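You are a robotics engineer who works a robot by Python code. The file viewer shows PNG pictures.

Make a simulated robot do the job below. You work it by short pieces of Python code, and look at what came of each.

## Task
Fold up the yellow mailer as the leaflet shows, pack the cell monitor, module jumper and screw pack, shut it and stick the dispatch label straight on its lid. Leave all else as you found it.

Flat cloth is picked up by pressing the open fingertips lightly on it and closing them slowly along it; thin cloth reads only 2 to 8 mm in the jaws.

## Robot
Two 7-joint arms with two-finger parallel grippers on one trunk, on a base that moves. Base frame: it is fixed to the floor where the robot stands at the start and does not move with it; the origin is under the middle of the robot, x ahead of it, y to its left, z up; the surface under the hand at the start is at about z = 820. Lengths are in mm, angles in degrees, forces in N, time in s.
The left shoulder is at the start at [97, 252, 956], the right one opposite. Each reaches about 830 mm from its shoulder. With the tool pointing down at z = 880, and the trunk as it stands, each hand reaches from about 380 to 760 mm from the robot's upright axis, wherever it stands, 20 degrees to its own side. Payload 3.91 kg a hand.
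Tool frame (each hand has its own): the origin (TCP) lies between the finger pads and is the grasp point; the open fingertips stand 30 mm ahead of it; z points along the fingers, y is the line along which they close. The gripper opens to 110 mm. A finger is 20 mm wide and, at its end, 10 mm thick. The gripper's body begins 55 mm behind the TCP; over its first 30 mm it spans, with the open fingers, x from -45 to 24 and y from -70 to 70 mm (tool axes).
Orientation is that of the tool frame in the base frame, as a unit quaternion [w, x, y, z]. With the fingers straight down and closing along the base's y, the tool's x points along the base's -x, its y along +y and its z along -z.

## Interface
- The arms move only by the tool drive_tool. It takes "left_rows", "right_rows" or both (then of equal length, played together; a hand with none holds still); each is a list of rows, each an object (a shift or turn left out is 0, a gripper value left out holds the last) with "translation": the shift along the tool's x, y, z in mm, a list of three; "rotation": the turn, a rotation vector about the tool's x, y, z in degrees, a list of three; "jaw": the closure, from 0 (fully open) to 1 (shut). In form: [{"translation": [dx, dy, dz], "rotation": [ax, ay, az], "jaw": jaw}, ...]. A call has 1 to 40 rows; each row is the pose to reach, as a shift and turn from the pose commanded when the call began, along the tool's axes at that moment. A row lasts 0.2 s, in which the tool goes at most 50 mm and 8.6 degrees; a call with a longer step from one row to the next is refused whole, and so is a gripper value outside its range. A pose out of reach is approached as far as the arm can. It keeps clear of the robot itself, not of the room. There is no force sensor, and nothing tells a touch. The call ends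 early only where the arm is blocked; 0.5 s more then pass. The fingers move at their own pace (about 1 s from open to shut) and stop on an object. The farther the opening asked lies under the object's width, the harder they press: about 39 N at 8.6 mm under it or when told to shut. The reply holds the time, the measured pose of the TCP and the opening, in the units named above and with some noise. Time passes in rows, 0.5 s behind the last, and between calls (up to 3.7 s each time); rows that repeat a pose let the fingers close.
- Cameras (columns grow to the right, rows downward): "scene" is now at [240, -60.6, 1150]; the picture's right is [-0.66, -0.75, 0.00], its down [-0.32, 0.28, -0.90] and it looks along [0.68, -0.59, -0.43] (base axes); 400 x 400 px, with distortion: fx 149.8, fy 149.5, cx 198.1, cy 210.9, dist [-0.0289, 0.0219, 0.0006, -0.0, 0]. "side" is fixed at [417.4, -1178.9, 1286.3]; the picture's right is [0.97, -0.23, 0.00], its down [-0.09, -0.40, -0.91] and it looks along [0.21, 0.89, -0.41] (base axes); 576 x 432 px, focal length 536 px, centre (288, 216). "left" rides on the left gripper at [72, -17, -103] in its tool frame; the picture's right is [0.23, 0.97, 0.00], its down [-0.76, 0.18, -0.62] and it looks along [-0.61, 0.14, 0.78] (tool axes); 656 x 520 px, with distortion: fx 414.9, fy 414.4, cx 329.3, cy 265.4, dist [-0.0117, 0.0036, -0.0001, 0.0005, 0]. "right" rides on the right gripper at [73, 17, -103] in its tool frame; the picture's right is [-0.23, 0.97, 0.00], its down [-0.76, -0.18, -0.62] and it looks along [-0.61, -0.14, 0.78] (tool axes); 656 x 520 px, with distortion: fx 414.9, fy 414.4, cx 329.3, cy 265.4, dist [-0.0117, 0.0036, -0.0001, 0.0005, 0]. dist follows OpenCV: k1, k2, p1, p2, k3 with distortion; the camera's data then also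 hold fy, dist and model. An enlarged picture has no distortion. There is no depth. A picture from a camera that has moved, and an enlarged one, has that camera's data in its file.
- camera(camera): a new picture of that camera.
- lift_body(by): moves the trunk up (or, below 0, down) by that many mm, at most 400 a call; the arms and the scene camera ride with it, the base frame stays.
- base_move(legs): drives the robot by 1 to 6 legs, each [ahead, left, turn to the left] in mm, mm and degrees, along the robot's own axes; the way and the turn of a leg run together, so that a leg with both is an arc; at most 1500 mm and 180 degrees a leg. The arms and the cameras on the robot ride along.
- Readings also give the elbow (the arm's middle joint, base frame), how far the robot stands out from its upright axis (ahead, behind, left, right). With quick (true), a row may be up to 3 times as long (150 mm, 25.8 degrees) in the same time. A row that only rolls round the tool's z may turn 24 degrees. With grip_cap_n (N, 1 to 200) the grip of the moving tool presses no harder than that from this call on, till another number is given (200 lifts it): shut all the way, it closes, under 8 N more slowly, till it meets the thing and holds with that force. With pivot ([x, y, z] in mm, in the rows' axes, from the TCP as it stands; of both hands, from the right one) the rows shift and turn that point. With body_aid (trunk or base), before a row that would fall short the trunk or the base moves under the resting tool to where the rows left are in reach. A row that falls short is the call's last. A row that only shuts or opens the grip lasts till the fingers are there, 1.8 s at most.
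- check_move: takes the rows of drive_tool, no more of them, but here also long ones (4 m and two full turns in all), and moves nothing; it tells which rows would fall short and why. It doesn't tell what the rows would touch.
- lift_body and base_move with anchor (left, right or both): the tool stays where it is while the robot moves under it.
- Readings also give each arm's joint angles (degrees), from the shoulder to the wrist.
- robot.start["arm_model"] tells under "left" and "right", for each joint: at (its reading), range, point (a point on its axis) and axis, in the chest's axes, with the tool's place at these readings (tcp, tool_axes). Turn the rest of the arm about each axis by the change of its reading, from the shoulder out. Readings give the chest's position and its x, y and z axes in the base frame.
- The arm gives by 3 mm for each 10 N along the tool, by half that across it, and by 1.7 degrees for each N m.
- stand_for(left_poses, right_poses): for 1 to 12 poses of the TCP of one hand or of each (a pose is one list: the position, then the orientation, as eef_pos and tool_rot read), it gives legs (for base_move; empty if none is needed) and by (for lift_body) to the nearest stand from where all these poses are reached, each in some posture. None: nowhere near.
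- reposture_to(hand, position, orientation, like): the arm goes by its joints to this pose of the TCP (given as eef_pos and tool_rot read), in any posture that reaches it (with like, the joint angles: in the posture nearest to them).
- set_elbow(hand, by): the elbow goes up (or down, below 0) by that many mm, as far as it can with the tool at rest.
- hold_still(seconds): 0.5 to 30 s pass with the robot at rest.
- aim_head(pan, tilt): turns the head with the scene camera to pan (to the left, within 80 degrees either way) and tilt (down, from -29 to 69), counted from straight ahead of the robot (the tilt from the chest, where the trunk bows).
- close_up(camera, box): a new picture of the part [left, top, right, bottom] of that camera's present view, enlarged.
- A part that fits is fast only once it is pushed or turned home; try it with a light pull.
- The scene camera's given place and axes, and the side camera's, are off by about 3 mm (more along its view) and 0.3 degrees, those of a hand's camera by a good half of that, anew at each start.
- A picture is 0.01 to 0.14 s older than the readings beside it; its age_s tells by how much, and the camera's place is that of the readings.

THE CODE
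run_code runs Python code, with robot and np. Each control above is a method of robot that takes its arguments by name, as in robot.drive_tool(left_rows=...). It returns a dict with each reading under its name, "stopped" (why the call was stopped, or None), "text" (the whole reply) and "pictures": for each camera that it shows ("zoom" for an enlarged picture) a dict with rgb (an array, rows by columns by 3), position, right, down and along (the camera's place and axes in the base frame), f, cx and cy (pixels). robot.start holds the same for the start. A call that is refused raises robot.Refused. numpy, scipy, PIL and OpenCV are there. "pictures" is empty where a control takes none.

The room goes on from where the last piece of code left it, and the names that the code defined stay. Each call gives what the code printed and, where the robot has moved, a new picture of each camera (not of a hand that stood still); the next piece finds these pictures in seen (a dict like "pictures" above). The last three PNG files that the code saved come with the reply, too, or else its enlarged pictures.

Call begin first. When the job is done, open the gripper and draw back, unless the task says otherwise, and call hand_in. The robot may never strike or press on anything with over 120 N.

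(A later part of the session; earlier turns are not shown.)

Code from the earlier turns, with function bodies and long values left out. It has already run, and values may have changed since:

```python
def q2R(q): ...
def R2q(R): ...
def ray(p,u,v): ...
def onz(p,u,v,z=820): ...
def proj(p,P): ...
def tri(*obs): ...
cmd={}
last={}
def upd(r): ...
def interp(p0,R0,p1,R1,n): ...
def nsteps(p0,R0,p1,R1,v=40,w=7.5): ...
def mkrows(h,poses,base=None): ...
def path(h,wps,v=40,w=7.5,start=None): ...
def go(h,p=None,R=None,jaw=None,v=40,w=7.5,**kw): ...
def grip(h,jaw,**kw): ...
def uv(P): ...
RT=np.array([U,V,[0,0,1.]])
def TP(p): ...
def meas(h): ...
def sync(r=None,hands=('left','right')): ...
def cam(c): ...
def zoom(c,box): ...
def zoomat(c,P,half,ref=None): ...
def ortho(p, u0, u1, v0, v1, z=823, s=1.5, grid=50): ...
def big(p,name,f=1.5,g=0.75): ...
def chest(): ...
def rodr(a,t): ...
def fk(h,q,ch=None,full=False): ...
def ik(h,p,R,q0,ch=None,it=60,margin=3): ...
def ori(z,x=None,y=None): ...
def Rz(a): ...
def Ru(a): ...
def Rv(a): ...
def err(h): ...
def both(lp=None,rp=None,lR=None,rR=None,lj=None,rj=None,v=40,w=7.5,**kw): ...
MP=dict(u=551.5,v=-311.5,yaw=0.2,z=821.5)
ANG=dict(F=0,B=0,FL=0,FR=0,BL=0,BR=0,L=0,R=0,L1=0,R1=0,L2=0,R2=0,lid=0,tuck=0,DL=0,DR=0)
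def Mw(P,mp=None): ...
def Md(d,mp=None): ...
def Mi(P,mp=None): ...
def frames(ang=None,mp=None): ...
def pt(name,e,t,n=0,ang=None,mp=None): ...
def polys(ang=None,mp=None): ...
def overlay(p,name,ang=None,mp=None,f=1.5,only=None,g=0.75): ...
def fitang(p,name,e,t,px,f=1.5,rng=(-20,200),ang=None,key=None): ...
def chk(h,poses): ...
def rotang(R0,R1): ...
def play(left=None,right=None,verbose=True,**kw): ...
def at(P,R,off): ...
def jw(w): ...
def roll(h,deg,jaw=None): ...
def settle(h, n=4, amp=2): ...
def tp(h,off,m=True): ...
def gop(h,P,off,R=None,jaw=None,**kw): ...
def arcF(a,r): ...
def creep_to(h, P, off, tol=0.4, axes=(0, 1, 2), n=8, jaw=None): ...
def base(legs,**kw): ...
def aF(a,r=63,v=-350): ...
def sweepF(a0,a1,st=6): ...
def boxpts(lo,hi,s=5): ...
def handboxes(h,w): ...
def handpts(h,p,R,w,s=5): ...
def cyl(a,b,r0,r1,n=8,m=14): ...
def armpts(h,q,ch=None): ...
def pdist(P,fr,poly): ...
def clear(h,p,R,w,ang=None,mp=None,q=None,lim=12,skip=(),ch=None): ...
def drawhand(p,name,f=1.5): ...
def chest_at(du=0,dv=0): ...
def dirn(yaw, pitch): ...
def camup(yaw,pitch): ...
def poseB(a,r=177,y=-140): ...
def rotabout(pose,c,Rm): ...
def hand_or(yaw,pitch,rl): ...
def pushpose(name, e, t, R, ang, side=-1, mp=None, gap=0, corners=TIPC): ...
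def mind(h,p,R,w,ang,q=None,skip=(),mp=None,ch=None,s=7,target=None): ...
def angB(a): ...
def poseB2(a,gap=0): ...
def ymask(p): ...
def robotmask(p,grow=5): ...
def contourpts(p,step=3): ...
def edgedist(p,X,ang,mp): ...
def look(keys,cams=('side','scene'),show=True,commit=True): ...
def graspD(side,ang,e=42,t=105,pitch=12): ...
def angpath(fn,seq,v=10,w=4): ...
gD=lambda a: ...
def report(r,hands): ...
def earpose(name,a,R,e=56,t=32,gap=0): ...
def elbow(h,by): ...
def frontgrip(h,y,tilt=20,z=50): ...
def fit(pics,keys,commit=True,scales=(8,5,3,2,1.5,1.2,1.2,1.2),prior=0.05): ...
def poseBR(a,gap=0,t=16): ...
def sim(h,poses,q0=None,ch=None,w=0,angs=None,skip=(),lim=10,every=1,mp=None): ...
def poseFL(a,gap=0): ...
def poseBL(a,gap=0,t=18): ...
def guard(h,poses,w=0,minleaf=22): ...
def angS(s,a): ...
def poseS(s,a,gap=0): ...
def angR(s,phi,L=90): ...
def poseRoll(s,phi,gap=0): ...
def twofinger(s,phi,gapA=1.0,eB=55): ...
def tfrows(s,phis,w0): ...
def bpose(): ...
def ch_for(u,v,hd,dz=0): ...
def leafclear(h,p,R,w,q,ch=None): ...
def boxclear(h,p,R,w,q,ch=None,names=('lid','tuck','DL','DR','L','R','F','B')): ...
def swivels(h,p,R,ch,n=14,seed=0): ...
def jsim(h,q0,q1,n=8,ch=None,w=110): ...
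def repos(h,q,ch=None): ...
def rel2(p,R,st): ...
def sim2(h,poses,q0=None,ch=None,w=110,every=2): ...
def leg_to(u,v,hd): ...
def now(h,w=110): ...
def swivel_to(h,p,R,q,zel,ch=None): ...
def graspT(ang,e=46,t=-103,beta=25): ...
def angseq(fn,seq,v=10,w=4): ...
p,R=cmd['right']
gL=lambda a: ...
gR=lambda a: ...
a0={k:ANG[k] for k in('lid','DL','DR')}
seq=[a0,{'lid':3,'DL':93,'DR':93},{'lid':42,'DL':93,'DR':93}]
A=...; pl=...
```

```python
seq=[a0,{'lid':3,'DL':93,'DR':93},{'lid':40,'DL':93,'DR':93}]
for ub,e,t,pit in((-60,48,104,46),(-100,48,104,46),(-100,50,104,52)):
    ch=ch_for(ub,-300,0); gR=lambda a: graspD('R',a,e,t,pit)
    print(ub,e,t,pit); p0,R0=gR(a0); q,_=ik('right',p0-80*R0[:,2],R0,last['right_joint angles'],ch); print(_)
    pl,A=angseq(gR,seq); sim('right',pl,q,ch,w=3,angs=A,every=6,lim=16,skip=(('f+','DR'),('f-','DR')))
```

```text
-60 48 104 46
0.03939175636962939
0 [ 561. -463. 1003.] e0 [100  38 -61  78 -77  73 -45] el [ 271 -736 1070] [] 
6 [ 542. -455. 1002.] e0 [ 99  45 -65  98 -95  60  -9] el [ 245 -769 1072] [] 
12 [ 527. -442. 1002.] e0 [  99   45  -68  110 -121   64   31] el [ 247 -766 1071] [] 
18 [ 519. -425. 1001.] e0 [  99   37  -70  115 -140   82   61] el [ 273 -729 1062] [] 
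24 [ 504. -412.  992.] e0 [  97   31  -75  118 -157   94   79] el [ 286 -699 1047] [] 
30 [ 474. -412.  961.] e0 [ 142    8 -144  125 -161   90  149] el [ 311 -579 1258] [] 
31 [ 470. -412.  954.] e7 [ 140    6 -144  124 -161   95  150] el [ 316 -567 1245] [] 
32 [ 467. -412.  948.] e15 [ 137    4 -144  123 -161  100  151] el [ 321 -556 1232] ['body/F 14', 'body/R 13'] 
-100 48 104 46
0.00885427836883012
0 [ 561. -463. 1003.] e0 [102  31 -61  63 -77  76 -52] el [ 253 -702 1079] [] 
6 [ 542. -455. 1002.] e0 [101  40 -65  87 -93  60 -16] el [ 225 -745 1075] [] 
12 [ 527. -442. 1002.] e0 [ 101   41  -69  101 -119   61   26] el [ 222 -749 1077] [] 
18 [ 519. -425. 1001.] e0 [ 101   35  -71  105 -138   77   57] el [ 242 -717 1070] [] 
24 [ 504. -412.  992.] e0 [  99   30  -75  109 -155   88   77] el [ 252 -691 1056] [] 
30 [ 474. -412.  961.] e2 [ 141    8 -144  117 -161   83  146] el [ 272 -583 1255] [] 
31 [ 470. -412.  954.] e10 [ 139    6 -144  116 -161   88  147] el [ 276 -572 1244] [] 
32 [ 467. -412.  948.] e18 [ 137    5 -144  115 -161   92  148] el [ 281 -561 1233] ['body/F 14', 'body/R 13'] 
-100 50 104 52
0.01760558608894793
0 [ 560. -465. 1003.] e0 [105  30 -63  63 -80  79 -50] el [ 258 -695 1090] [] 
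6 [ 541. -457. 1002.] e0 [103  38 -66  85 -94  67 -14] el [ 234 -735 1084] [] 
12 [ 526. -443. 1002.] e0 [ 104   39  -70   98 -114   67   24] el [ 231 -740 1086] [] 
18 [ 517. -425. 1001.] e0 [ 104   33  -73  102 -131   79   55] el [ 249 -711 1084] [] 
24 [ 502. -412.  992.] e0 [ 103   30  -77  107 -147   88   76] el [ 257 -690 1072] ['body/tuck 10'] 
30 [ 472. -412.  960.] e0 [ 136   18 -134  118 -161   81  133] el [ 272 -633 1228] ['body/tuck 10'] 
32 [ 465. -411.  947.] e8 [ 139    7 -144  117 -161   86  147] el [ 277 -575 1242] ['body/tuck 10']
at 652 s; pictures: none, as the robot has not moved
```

```python
both(lp=[480,-50,1190],rp=[480,-550,1190],lR=camup(-90,45),rR=camup(90,45))
base([leg_to(-70,-300,0)])
el=RT@last['right_elbow']; elbow('right',1230-el[2]); el=RT@last['left_elbow']; elbow('left',1230-el[2])
r=upd(robot.lift_body(by=-110)); upd(robot.hold_still(seconds=1)); sync(); print(r['stopped'],chest(),meas('left')[0],meas('right')[0],RT@last['right_elbow'])
for ub,e,t,pit in((-70,48,104,46),):
    gR=lambda a: graspD('R',a,e,t,pit); gL=lambda a: graspD('L',a,e,t,pit)
    for h,g,nm in(('left',gL,'DL'),('right',gR,'DR')):
        p0,R0=g(a0); pl=path(h,[(p0-80*R0[:,2],R0),(p0,R0)]); print(h); q=sim(h,pl,w=40,every=4,lim=15)
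        pl,A=angseq(g,seq); sim(h,pl,q,w=3,angs=A,every=6,lim=16,skip=(('f+',nm),('f-',nm)))
```

```text
left pos [ 480.1  -50.6 1188.5] err [ 0.1 -0.6 -1.5] ang 0.4 w 109.9 j [127  60 -72  98 -48  84 -42] el [ 254  243 1183]
right pos [ 479.7 -549.7 1192.4] err [-0.3  0.3  2.4] ang 0.4 w 49.9 j [111  58 -47  96 -55  96 -39] el [ 269 -805 1139]
base None [ -70.3 -297.5    0. ] -20.1 []
right elbow [ 139. -838. 1227.] [147.  64. -99.  96. -38.  81. -53.] None err [ 0.2  0.1 -0.2]
left elbow [ 159.  229. 1223.] [144.  61. -94.  98. -40.  78. -49.] None err [-0.2 -1.2 -0.6]
None (array([  -7.1, -299.6, 1042.4]), array([[ 0.8,  0. ,  0.6],
       [-0. ,  1. , -0. ],
       [-0.6,  0. ,  0.8]])) [ 401.   -64.2 1077.7] [ 398.3 -566.4 1082. ] [ 197.1 -825.6 1026.3]
left
0 [ 435.  -68. 1074.] e0 [116  52 -46  96 -60  94 -36] el [ 231  202 1022] [] (214, 'body')
4 [ 572.  -84. 1060.] e0 [124  32 -53  57 -71  99 -55] el [ 305  108 1051] [] (113, 'body')
6 [ 573. -140. 1003.] e0 [118  30 -55  65 -73  91 -51] el [ 310   99 1015] [] (116, 'j6')
0 [ 570. -140. 1003.] e0 [117  32 -55  69 -74  88 -46] el [ 304  110 1011] [] (127, 'j6')
6 [ 549. -146. 1002.] e0 [115  41 -57  92 -87  73 -13] el [ 276  153 1004] [] (161, 'body')
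12 [ 533. -159. 1002.] e0 [ 117   43  -62  107 -108   73   24] el [ 272  159 1012] [] (196, 'body')
18 [ 523. -176. 1001.] e0 [ 120   36  -67  113 -125   87   56] el [ 294  127 1022] [] (239, 'body')
24 [ 508. -189.  992.] e0 [ 120   31  -72  118 -140   98   77] el [ 309  100 1020] [] (246, 'elbow')
30 [ 477. -189.  961.] e0 [ 143   30 -115  131 -161   93  115] el [ 299   95 1118] [] (258, 'f-')
32 [ 470. -189.  948.] e0 [ 159   13 -139  132 -161   93  143] el [ 291    8 1204] ['body/F 14', 'body/L 13'] (257, 'f-')
right
0 [ 430. -557. 1078.] e0 [116  56 -46  95 -58  95 -38] el [ 216 -814 1024] [] 
4 [ 557. -518. 1060.] e0 [122  37 -53  68 -71  94 -45] el [ 289 -735 1040] [] 
6 [ 564. -463. 1003.] e0 [116  34 -55  73 -74  86 -43] el [ 297 -719 1009] [] 
0 [ 561. -463. 1003.] e0 [116  36 -55  77 -76  83 -38] el [ 292 -728 1006] [] 
6 [ 542. -455. 1002.] e0 [115  43 -58  97 -91  72  -5] el [ 269 -761 1006] [] 
12 [ 527. -442. 1002.] e0 [ 117   43  -63  109 -111   74   30] el [ 270 -760 1015] [] 
18 [ 519. -425. 1001.] e0 [ 120   36  -67  114 -126   88   60] el [ 295 -725 1025] [] 
24 [ 504. -412.  992.] e0 [ 121   31  -73  118 -140  100   79] el [ 310 -698 1023] [] 
30 [ 474. -412.  961.] e0 [ 140   30 -112  131 -161   96  113] el [ 302 -693 1106] [] 
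32 [ 467. -412.  948.] e0 [ 156   15 -135  132 -161   97  139] el [ 297 -620 1186] ['body/F 14', 'body/R 13']
at 662 s; pictures: scene, right, left, side
```

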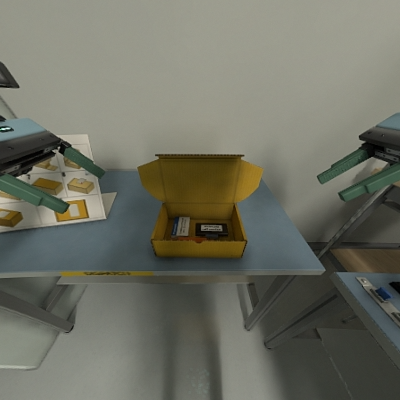

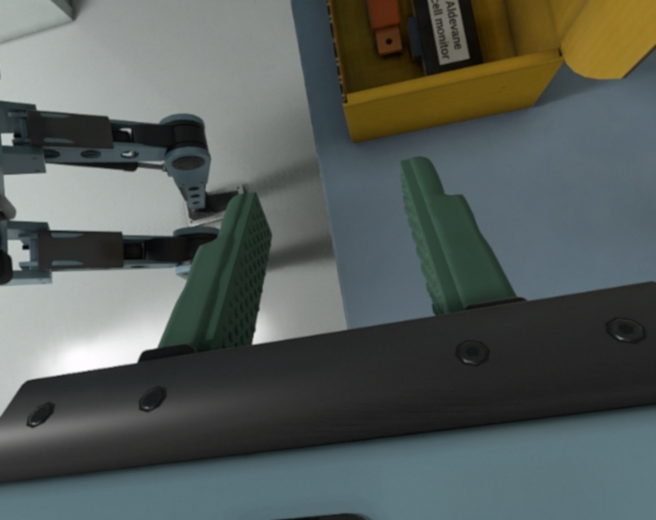

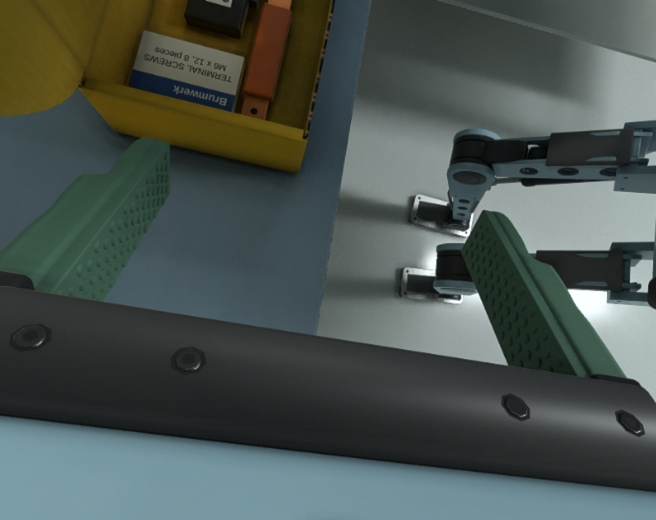

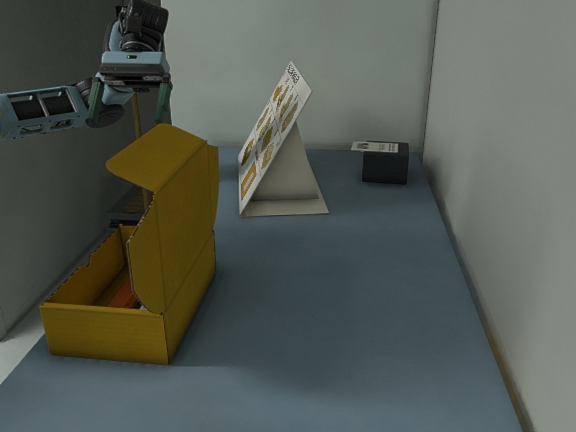

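```python
(pL,RL),(pR,RR)=gL(a0),gR(a0)
both(lp=pL-80*RL[:,2],lR=RL,rp=pR-80*RR[:,2],rR=RR,lj=jw(40),rj=jw(40))
elbow('right',45); elbow('left',35)
settle('left'); settle('right')
both(lp=pL-70*RL[:,2],lR=RL,rp=pR-70*RR[:,2],rR=RR)
pics=look(['u','v','yaw','lid','tuck','DL','DR'],cams=('side','scene','left','right'))
```

```text
left pos [ 571.5  -84.2 1060.1] err [-1.   0.1  0. ] ang 0.3 w 62.0 j [124  32 -52  56 -71 100 -55] el [ 307  107 1052]
right pos [ 555.4 -516.9 1059.1] err [-1.7  1.5 -1. ] ang 0.3 w 40.1 j [122  37 -52  68 -72  95 -45] el [ 290 -734 1039]
right elbow [ 272. -749. 1081.] [132.  42. -73.  68. -58.  85. -49.] None err [-1.1  0.1  0.3]
left elbow [ 297.  122. 1081.] [131.  35. -70.  57. -59.  93. -58.] None err [-0.7 -0.3 -0.1]
left bias [-1.1  0.4  1.3] [ 0.1 -0.   0. ]
right bias [-0.4  1.1  0.1] [ 0.2 -0.2 -0. ]
left pos [ 573.9  -92.6 1051.6] err [ 1.4 -1.5 -1.3] ang 0.2 w 39.7 j [130  35 -70  58 -59  92 -58] el [ 295  120 1073]
right pos [ 558.  -510.9 1053.9] err [0.  0.6 1. ] ang 0.3 w 40.1 j [131  41 -73  68 -58  84 -49] el [ 274 -746 1081]
fit {'u': 489.6, 'v': -299.9, 'yaw': -1.1, 'lid': 1.6, 'tuck': 63.9, 'DL': -0.7, 'DR': 9.4} n 1011 med 1.22
at 671 s; pictures: scene, right, left, side, a.png, b.png, c.png
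```

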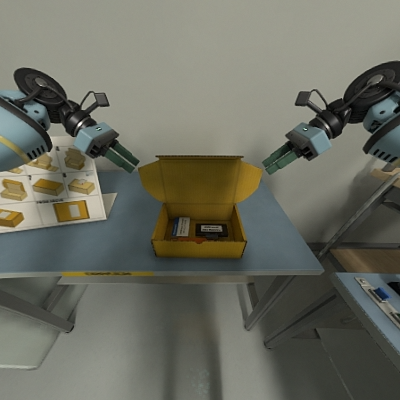

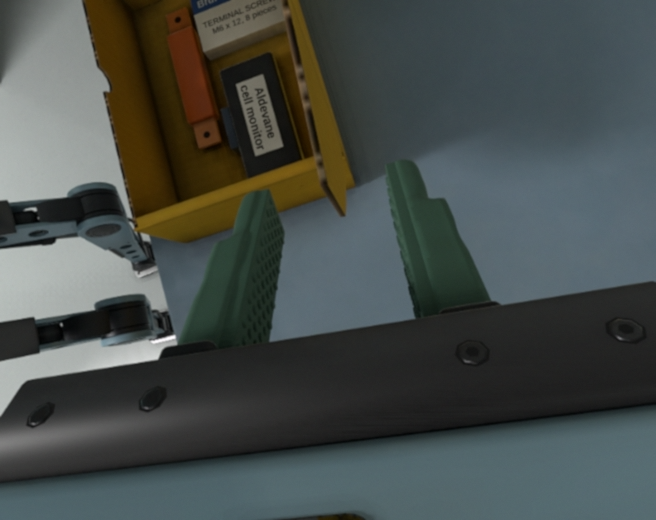

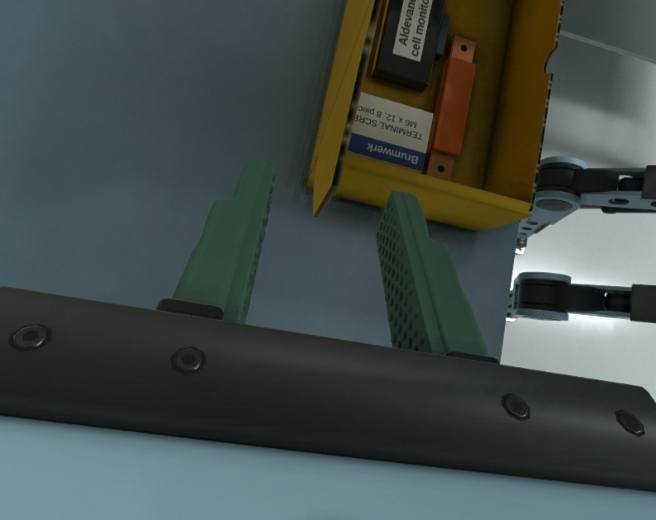

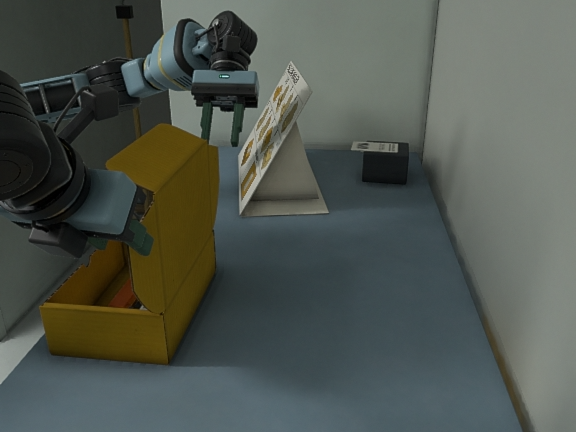

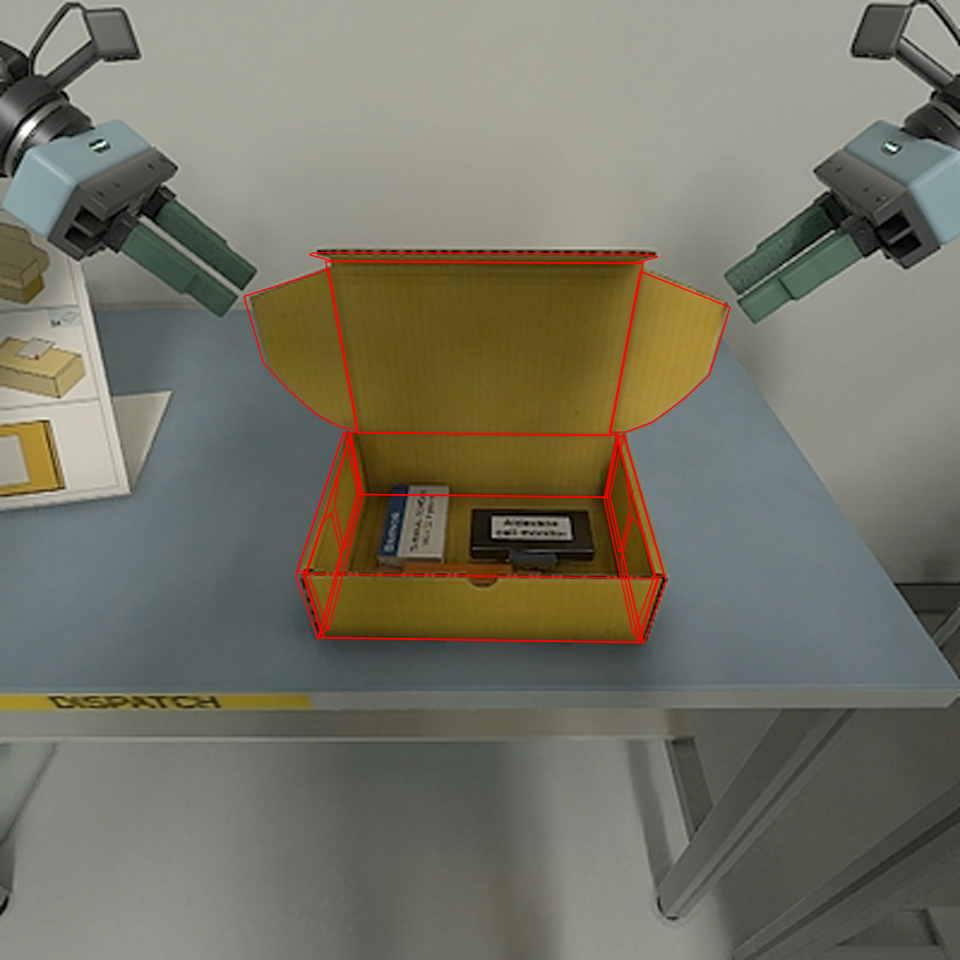

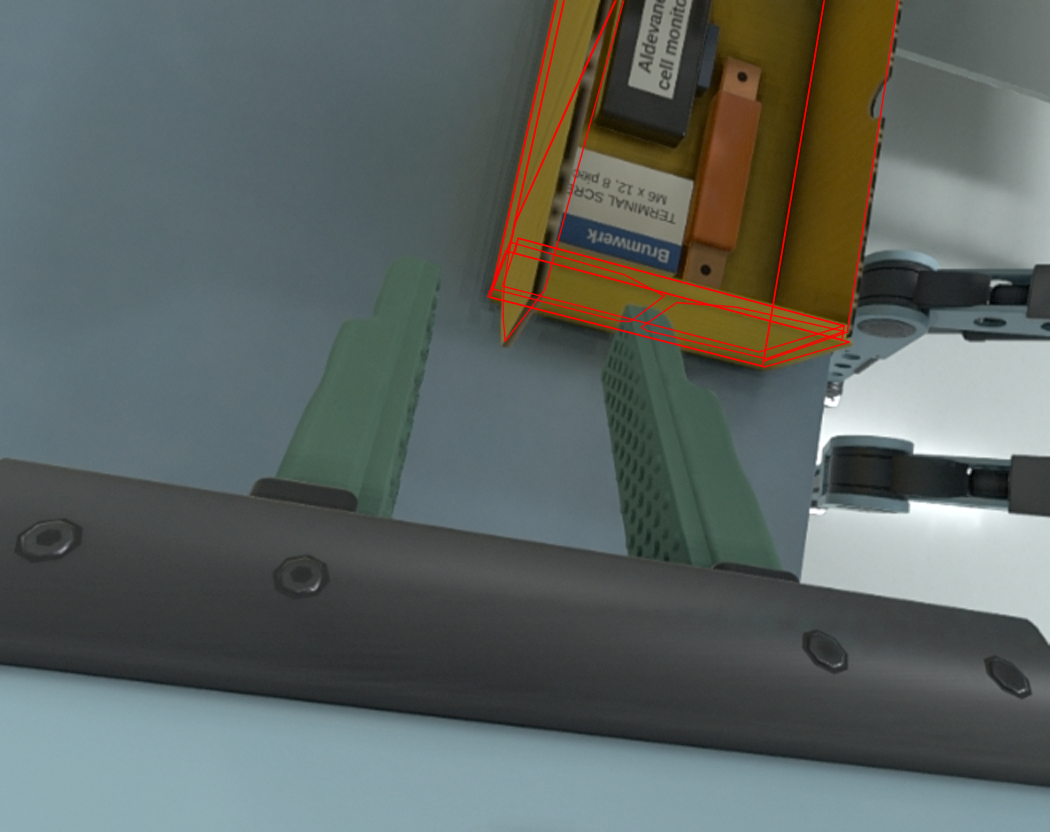

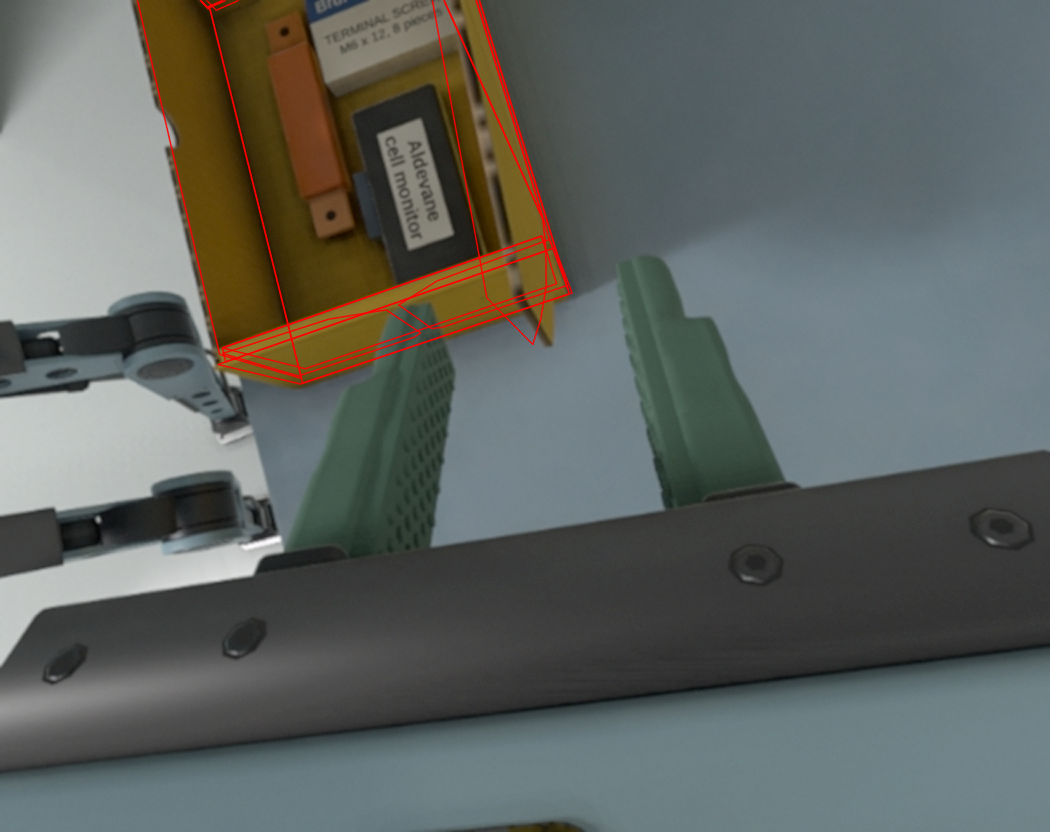

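```python
MP.update(u=490,v=-300.5,yaw=-1.1); ANG.update(lid=0.7,DL=1,DR=4,tuck=66)
a0={k:ANG[k] for k in('lid','DL','DR')}
(pL,RL),(pR,RR)=gL(a0),gR(a0)
both(lp=pL-60*RL[:,2],lR=RL,rp=pR-60*RR[:,2],rR=RR)
both(lp=pL,lR=RL,rp=pR,rR=RR,v=15)
play(left=[(pL,RL,1)],right=[(pR,RR,1)])
def two(seq,w=4):
    A=[]
    for a,b in zip(seq[:-1],seq[1:]):
        n=int(np.ceil(max(abs(b[k]-a[k]) for k in a)/w)); A+=[{k:a[k]+(b[k]-a[k])*(i+1)/n for k in a} for i in range(n)]
    r=play(left=[gL(a)+(None,) for a in A],right=[gR(a)+(None,) for a in A]); ANG.update(A[-1])
two([a0,{'lid':2,'DL':50,'DR':50}])
two([{'lid':2,'DL':50,'DR':50},{'lid':3,'DL':94,'DR':94}])
pics=look(['u','v','yaw','lid','tuck','DL','DR'],cams=('side','scene'),commit=False)
```

```text
left pos [ 574.3  -97.6 1044.3] err [ 1.3  0.8 -1.3] ang 0.4 w 39.7 j [129  34 -70  58 -59  91 -59] el [ 298  117 1071]
right pos [ 560.4 -506.2 1045.2] err [-0.1 -0.8 -0.4] ang 0.4 w 40.1 j [130  40 -73  68 -58  85 -52] el [ 278 -743 1072]
left pos [ 573.8 -140.3 1001. ] err [ 0.5 -0.3 -1.5] ang 0.3 w 39.7 j [124  33 -70  64 -61  84 -56] el [ 304  110 1046]
right pos [ 564.3 -462.2 1001.8] err [-0.2  1.7 -0.7] ang 0.5 w 40.1 j [126  38 -74  72 -61  78 -50] el [ 292 -730 1051]
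left pos [ 573.8 -140.3 1001. ] err [ 0.5 -0.3 -1.5] ang 0.2 w 2.5 j [124  33 -70  64 -61  84 -56] el [ 304  112 1045]
right pos [ 564.5 -462.3 1001.7] err [-0.1  1.5 -0.8] ang 0.2 w 2.2 j [126  38 -74  72 -61  78 -50] el [ 292 -730 1051]
left pos [ 536.1 -155.8 1000.6] err [ 1.4  0.7 -0.7] ang 0.2 w 2.6 j [131  47 -83 106 -98  58  21] el [ 256  177 1076]
right pos [ 529.2 -446.3 1001.5] err [ 0.1 -0.2  0.2] ang 0.2 w 2.2 j [134  48 -86 108 -99  57  25] el [ 250 -776 1084]
left pos [ 521.4 -189.3  998.2] err [ 0.3  1.2 -1.9] ang 0.3 w 2.6 j [ 137   31  -88  111 -123   88   83] el [ 302  100 1102]
right pos [ 518.  -411.   999.5] err [ 1.1  0.7 -0.6] ang 0.4 w 2.2 j [ 139   31  -90  111 -122   88   86] el [ 297 -695 1112]
fit {'u': 491.7, 'v': -299.7, 'yaw': -0.8, 'lid': 4.4, 'tuck': 64.0, 'DL': 94.0, 'DR': 93.7} n 261 med 0.40
at 680 s; pictures: scene, right, left, side, a.png, b.png
```

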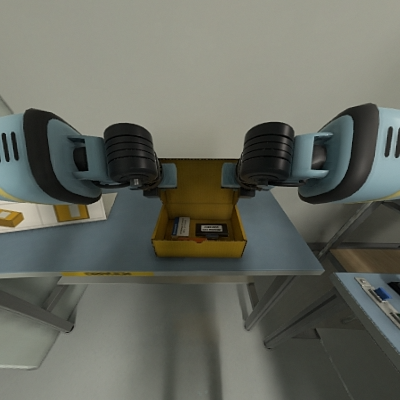

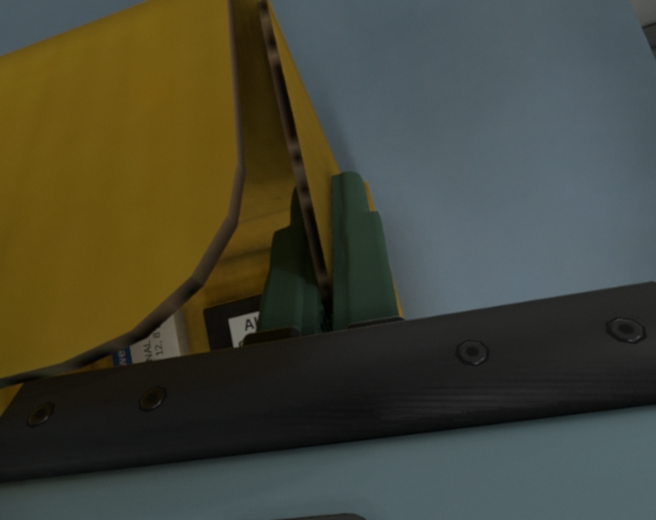

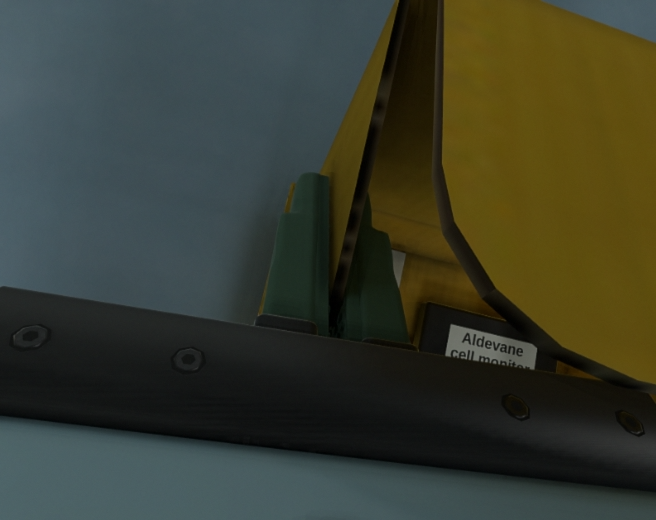

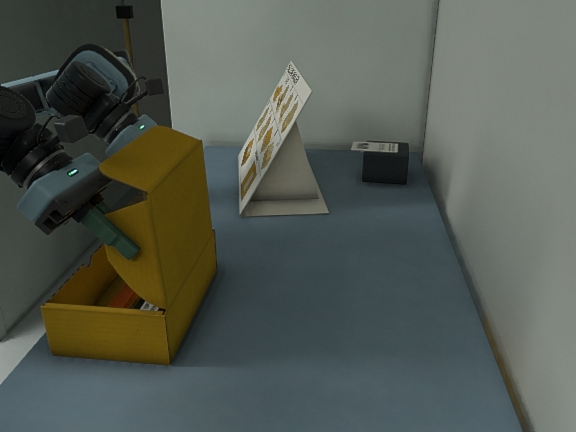

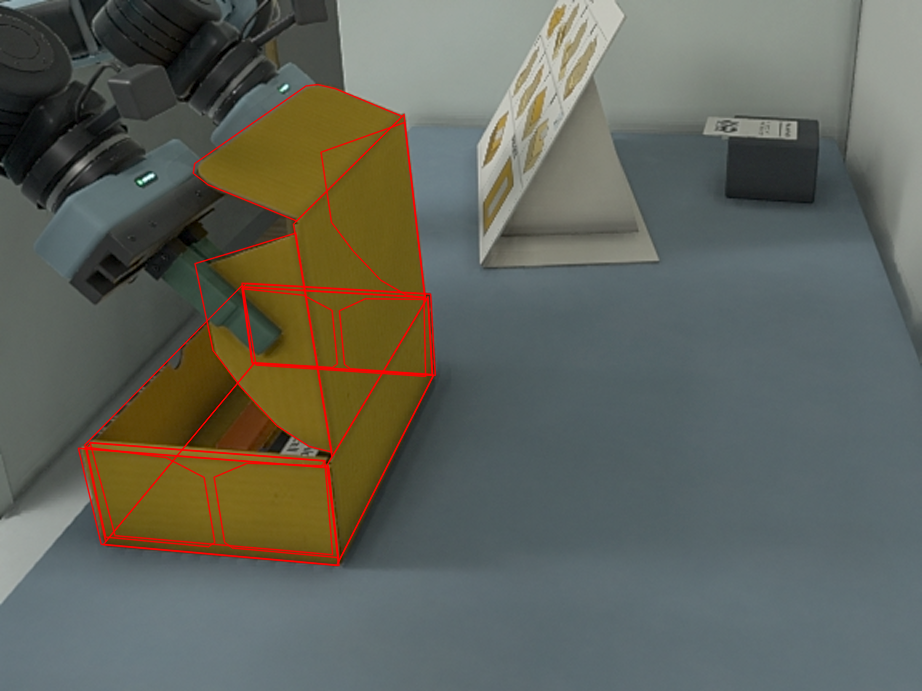

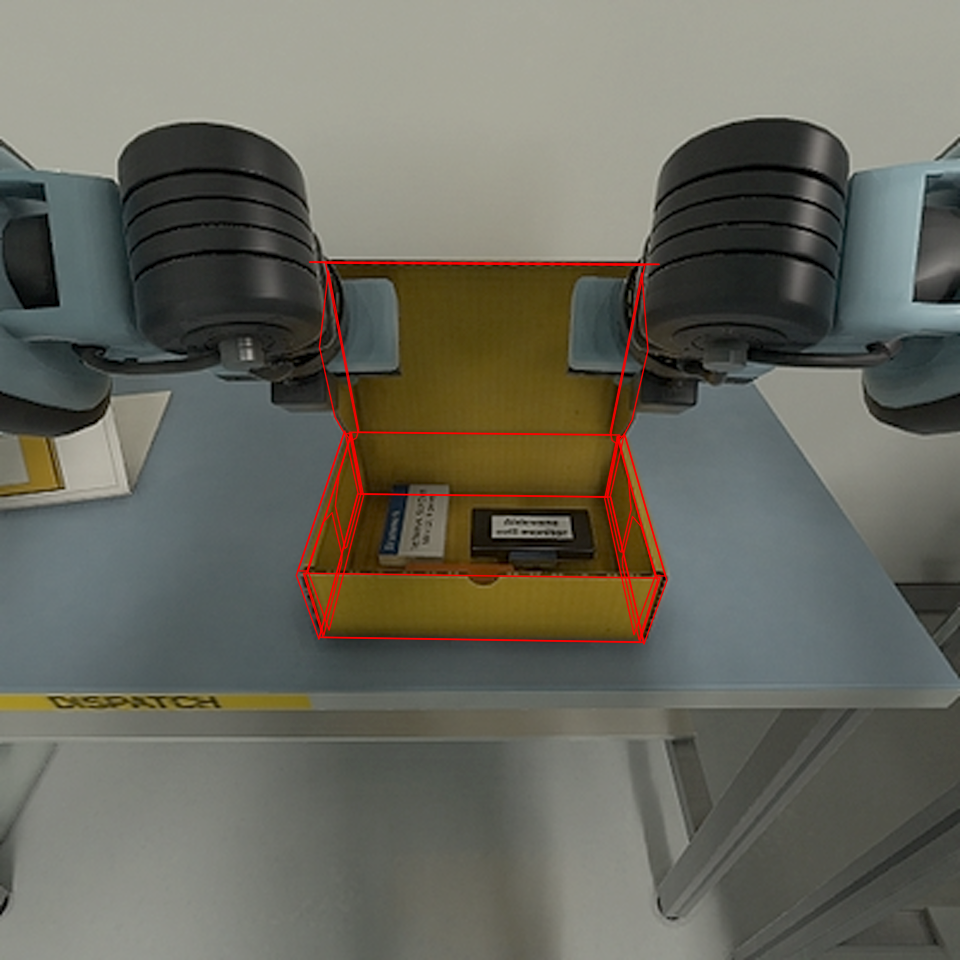

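```python
A=[{'lid':x,'DL':94,'DR':94} for x in range(3,44,4)]
sim('right',[gR(a) for a in A],w=3,angs=A,every=2,lim=16,skip=(('f+','DR'),('f-','DR')))
two([{'lid':3,'DL':94,'DR':94},{'lid':27,'DL':94,'DR':94}],3)
pics=look(['u','v','yaw','lid','tuck'],cams=('side','scene'),commit=False)
```

```text
0 [ 517. -412. 1000.] e0 [ 139   31  -90  111 -122   88   85] el [ 298 -697 1112] [] 
2 [ 503. -411.  992.] e0 [ 138   32  -93  119 -132   89   93] el [ 296 -703 1105] [] 
4 [ 491. -411.  982.] e0 [ 136   33  -97  125 -144   92   99] el [ 297 -705 1096] [] 
6 [ 480. -411.  970.] e0 [ 134   32 -101  129 -156   96  105] el [ 301 -703 1085] [] 
8 [ 471. -411.  957.] e0 [ 146   25 -121  131 -161   96  123] el [ 302 -670 1139] [] 
10 [ 464. -411.  942.] e0 [ 156   10 -139  131 -161  100  146] el [ 299 -590 1193] ['body/F 11', 'body/FR 13', 'body/R 11', 'body/R1 15', 'body/R2 15'] 
left pos [ 485.5 -189.9  969.3] err [ 1.2 -0.2 -0.5] ang 0.2 w 2.6 j [ 133   33  -99  129 -157   94  101] el [ 303  110 1070]
right pos [ 483.4 -410.7  969.5] err [ 3.2  0.2 -0.3] ang 0.4 w 2.2 j [ 135   32 -101  129 -155   96  105] el [ 302 -698 1084]
fit {'u': 493.8, 'v': -301.1, 'yaw': -0.6, 'lid': 27.2, 'tuck': 64.9} n 304 med 0.59
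at 682 s; pictures: scene, right, left, side, a.png, b.png
```

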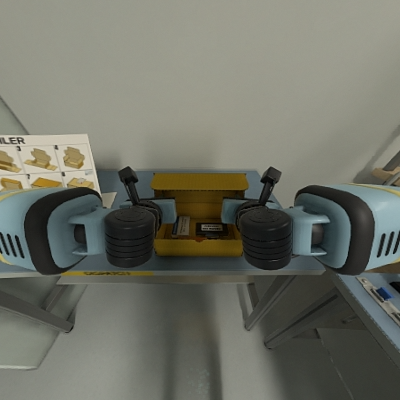

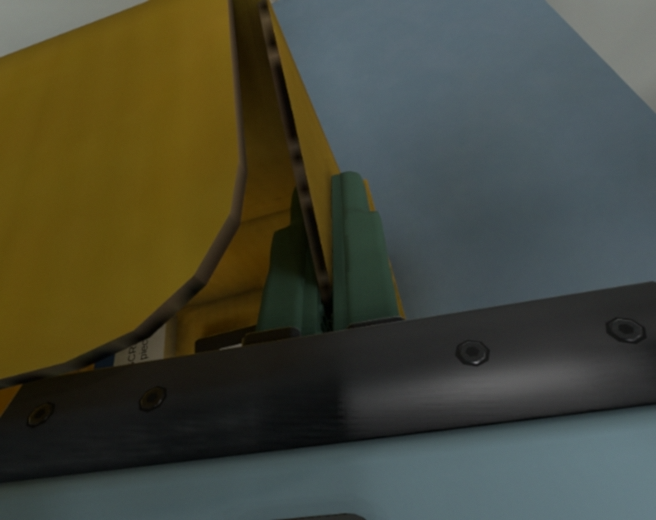

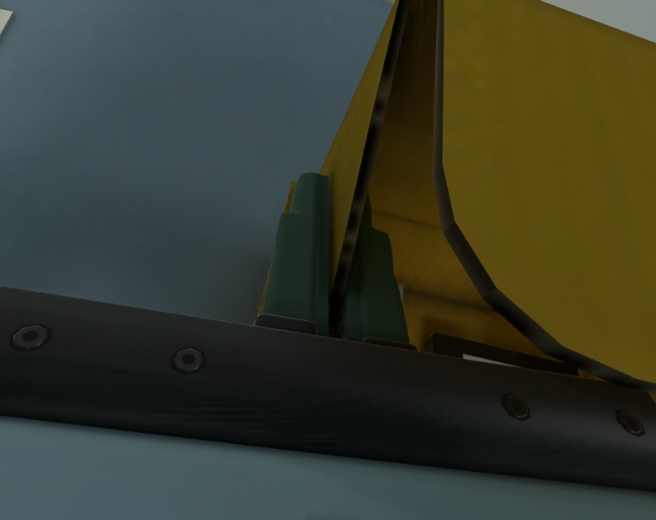

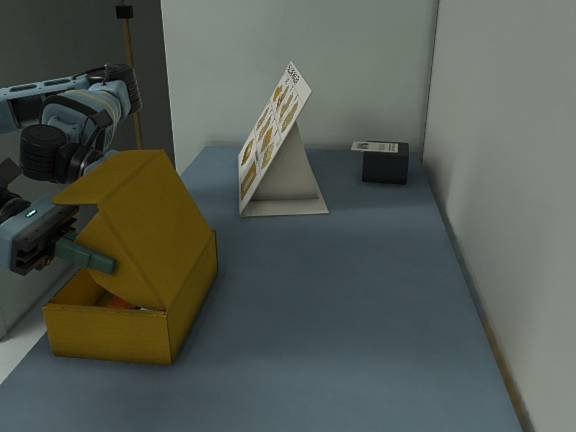

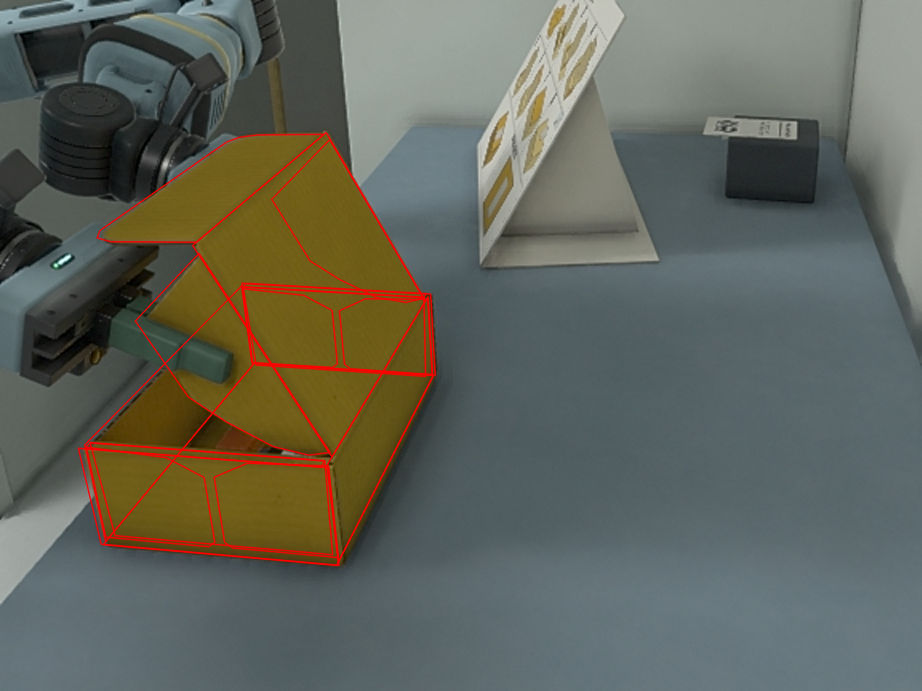

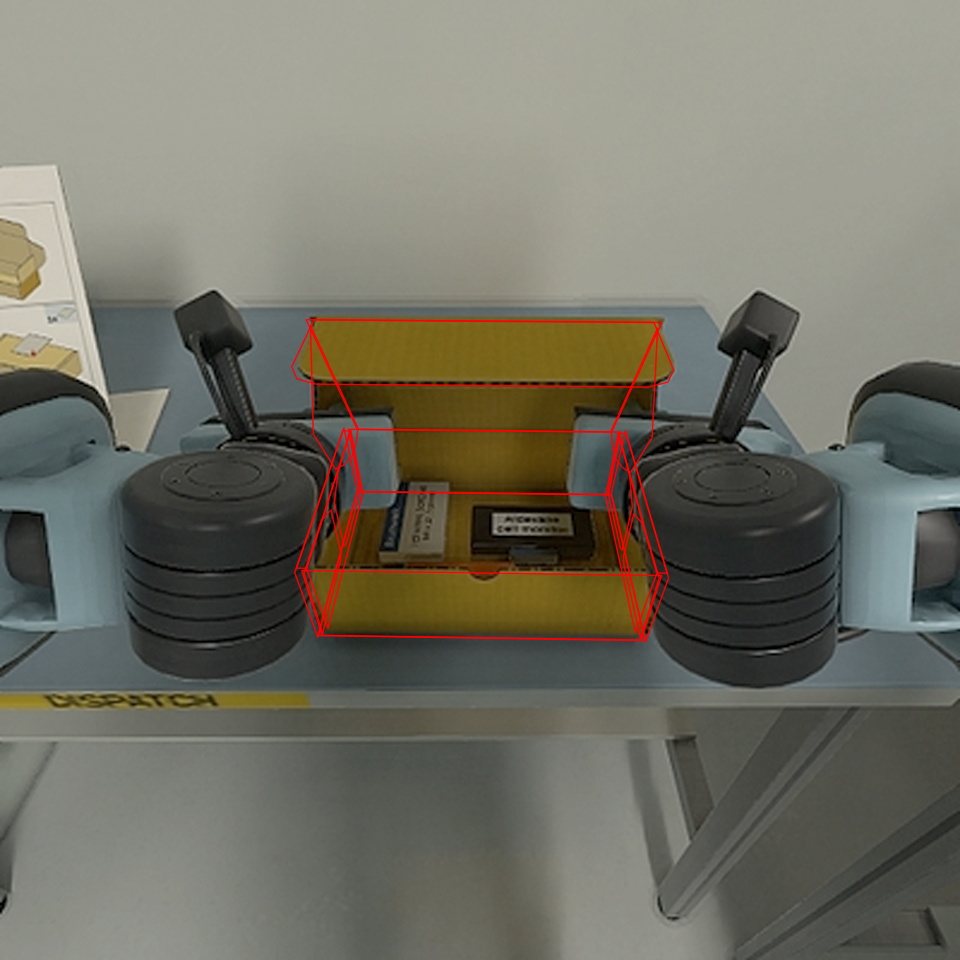

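```python
elbow('left',70); elbow('right',60)
two([{'lid':27,'DL':94,'DR':94},{'lid':37,'DL':94,'DR':94}],2.5)
for h in('left','right'):
    el=RT@last[h+'_elbow']; elbow(h,1190-el[2])
two([{'lid':37,'DL':94,'DR':94},{'lid':44,'DL':94,'DR':94}],2)
pics=look(['u','v','yaw','lid','tuck'],cams=('side','scene'),commit=False)
zs=zoomat('side',Mw([20,-120,80]),70); big(zs,'c.png',1.6)
```

```text
left elbow [ 297.   96. 1137.] [ 147.   30. -113.  129. -151.   88.  113.] None err [ 1.4 -0.2 -0.7]
right elbow [ 296. -689. 1137.] [ 147.   29. -113.  129. -150.   91.  115.] None err [-0.4  2.   0.4]
left pos [ 474.3 -190.3  952.9] err [ 1.  -0.8 -0.3] ang 0.4 w 2.6 j [ 148   24 -124  132 -163   95  126] el [ 301   66 1143]
right pos [ 468.2 -410.3  953.4] err [-1.   0.4  0.2] ang 0.4 w 2.2 j [ 146   25 -120  132 -164   99  123] el [ 306 -669 1129]
left elbow [ 294.   34. 1192.] [ 158.   17. -134.  132. -158.   91.  137.] None err [ 1.1 -0.7 -0.1]
right elbow [ 292. -628. 1190.] [ 157.   17. -132.  132. -157.   94.  137.] None err [-0.9  0.5  0.1]
left pos [ 467.5 -189.7  940.5] err [ 0.1 -0.3 -0. ] ang 0.3 w 2.6 j [ 156   11 -140  131 -164   99  146] el [ 302   -1 1189]
right pos [ 463.1 -410.7  941. ] err [-0.1  0.   0.5] ang 0.2 w 2.2 j [ 153   13 -136  132 -164  102  142] el [ 306 -606 1174]
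fit {'u': 492.9, 'v': -301.1, 'yaw': -0.7, 'lid': 44.0, 'tuck': 63.1} n 241 med 0.46
at 689 s; pictures: scene, right, left, side, a.png, b.png, c.png
```

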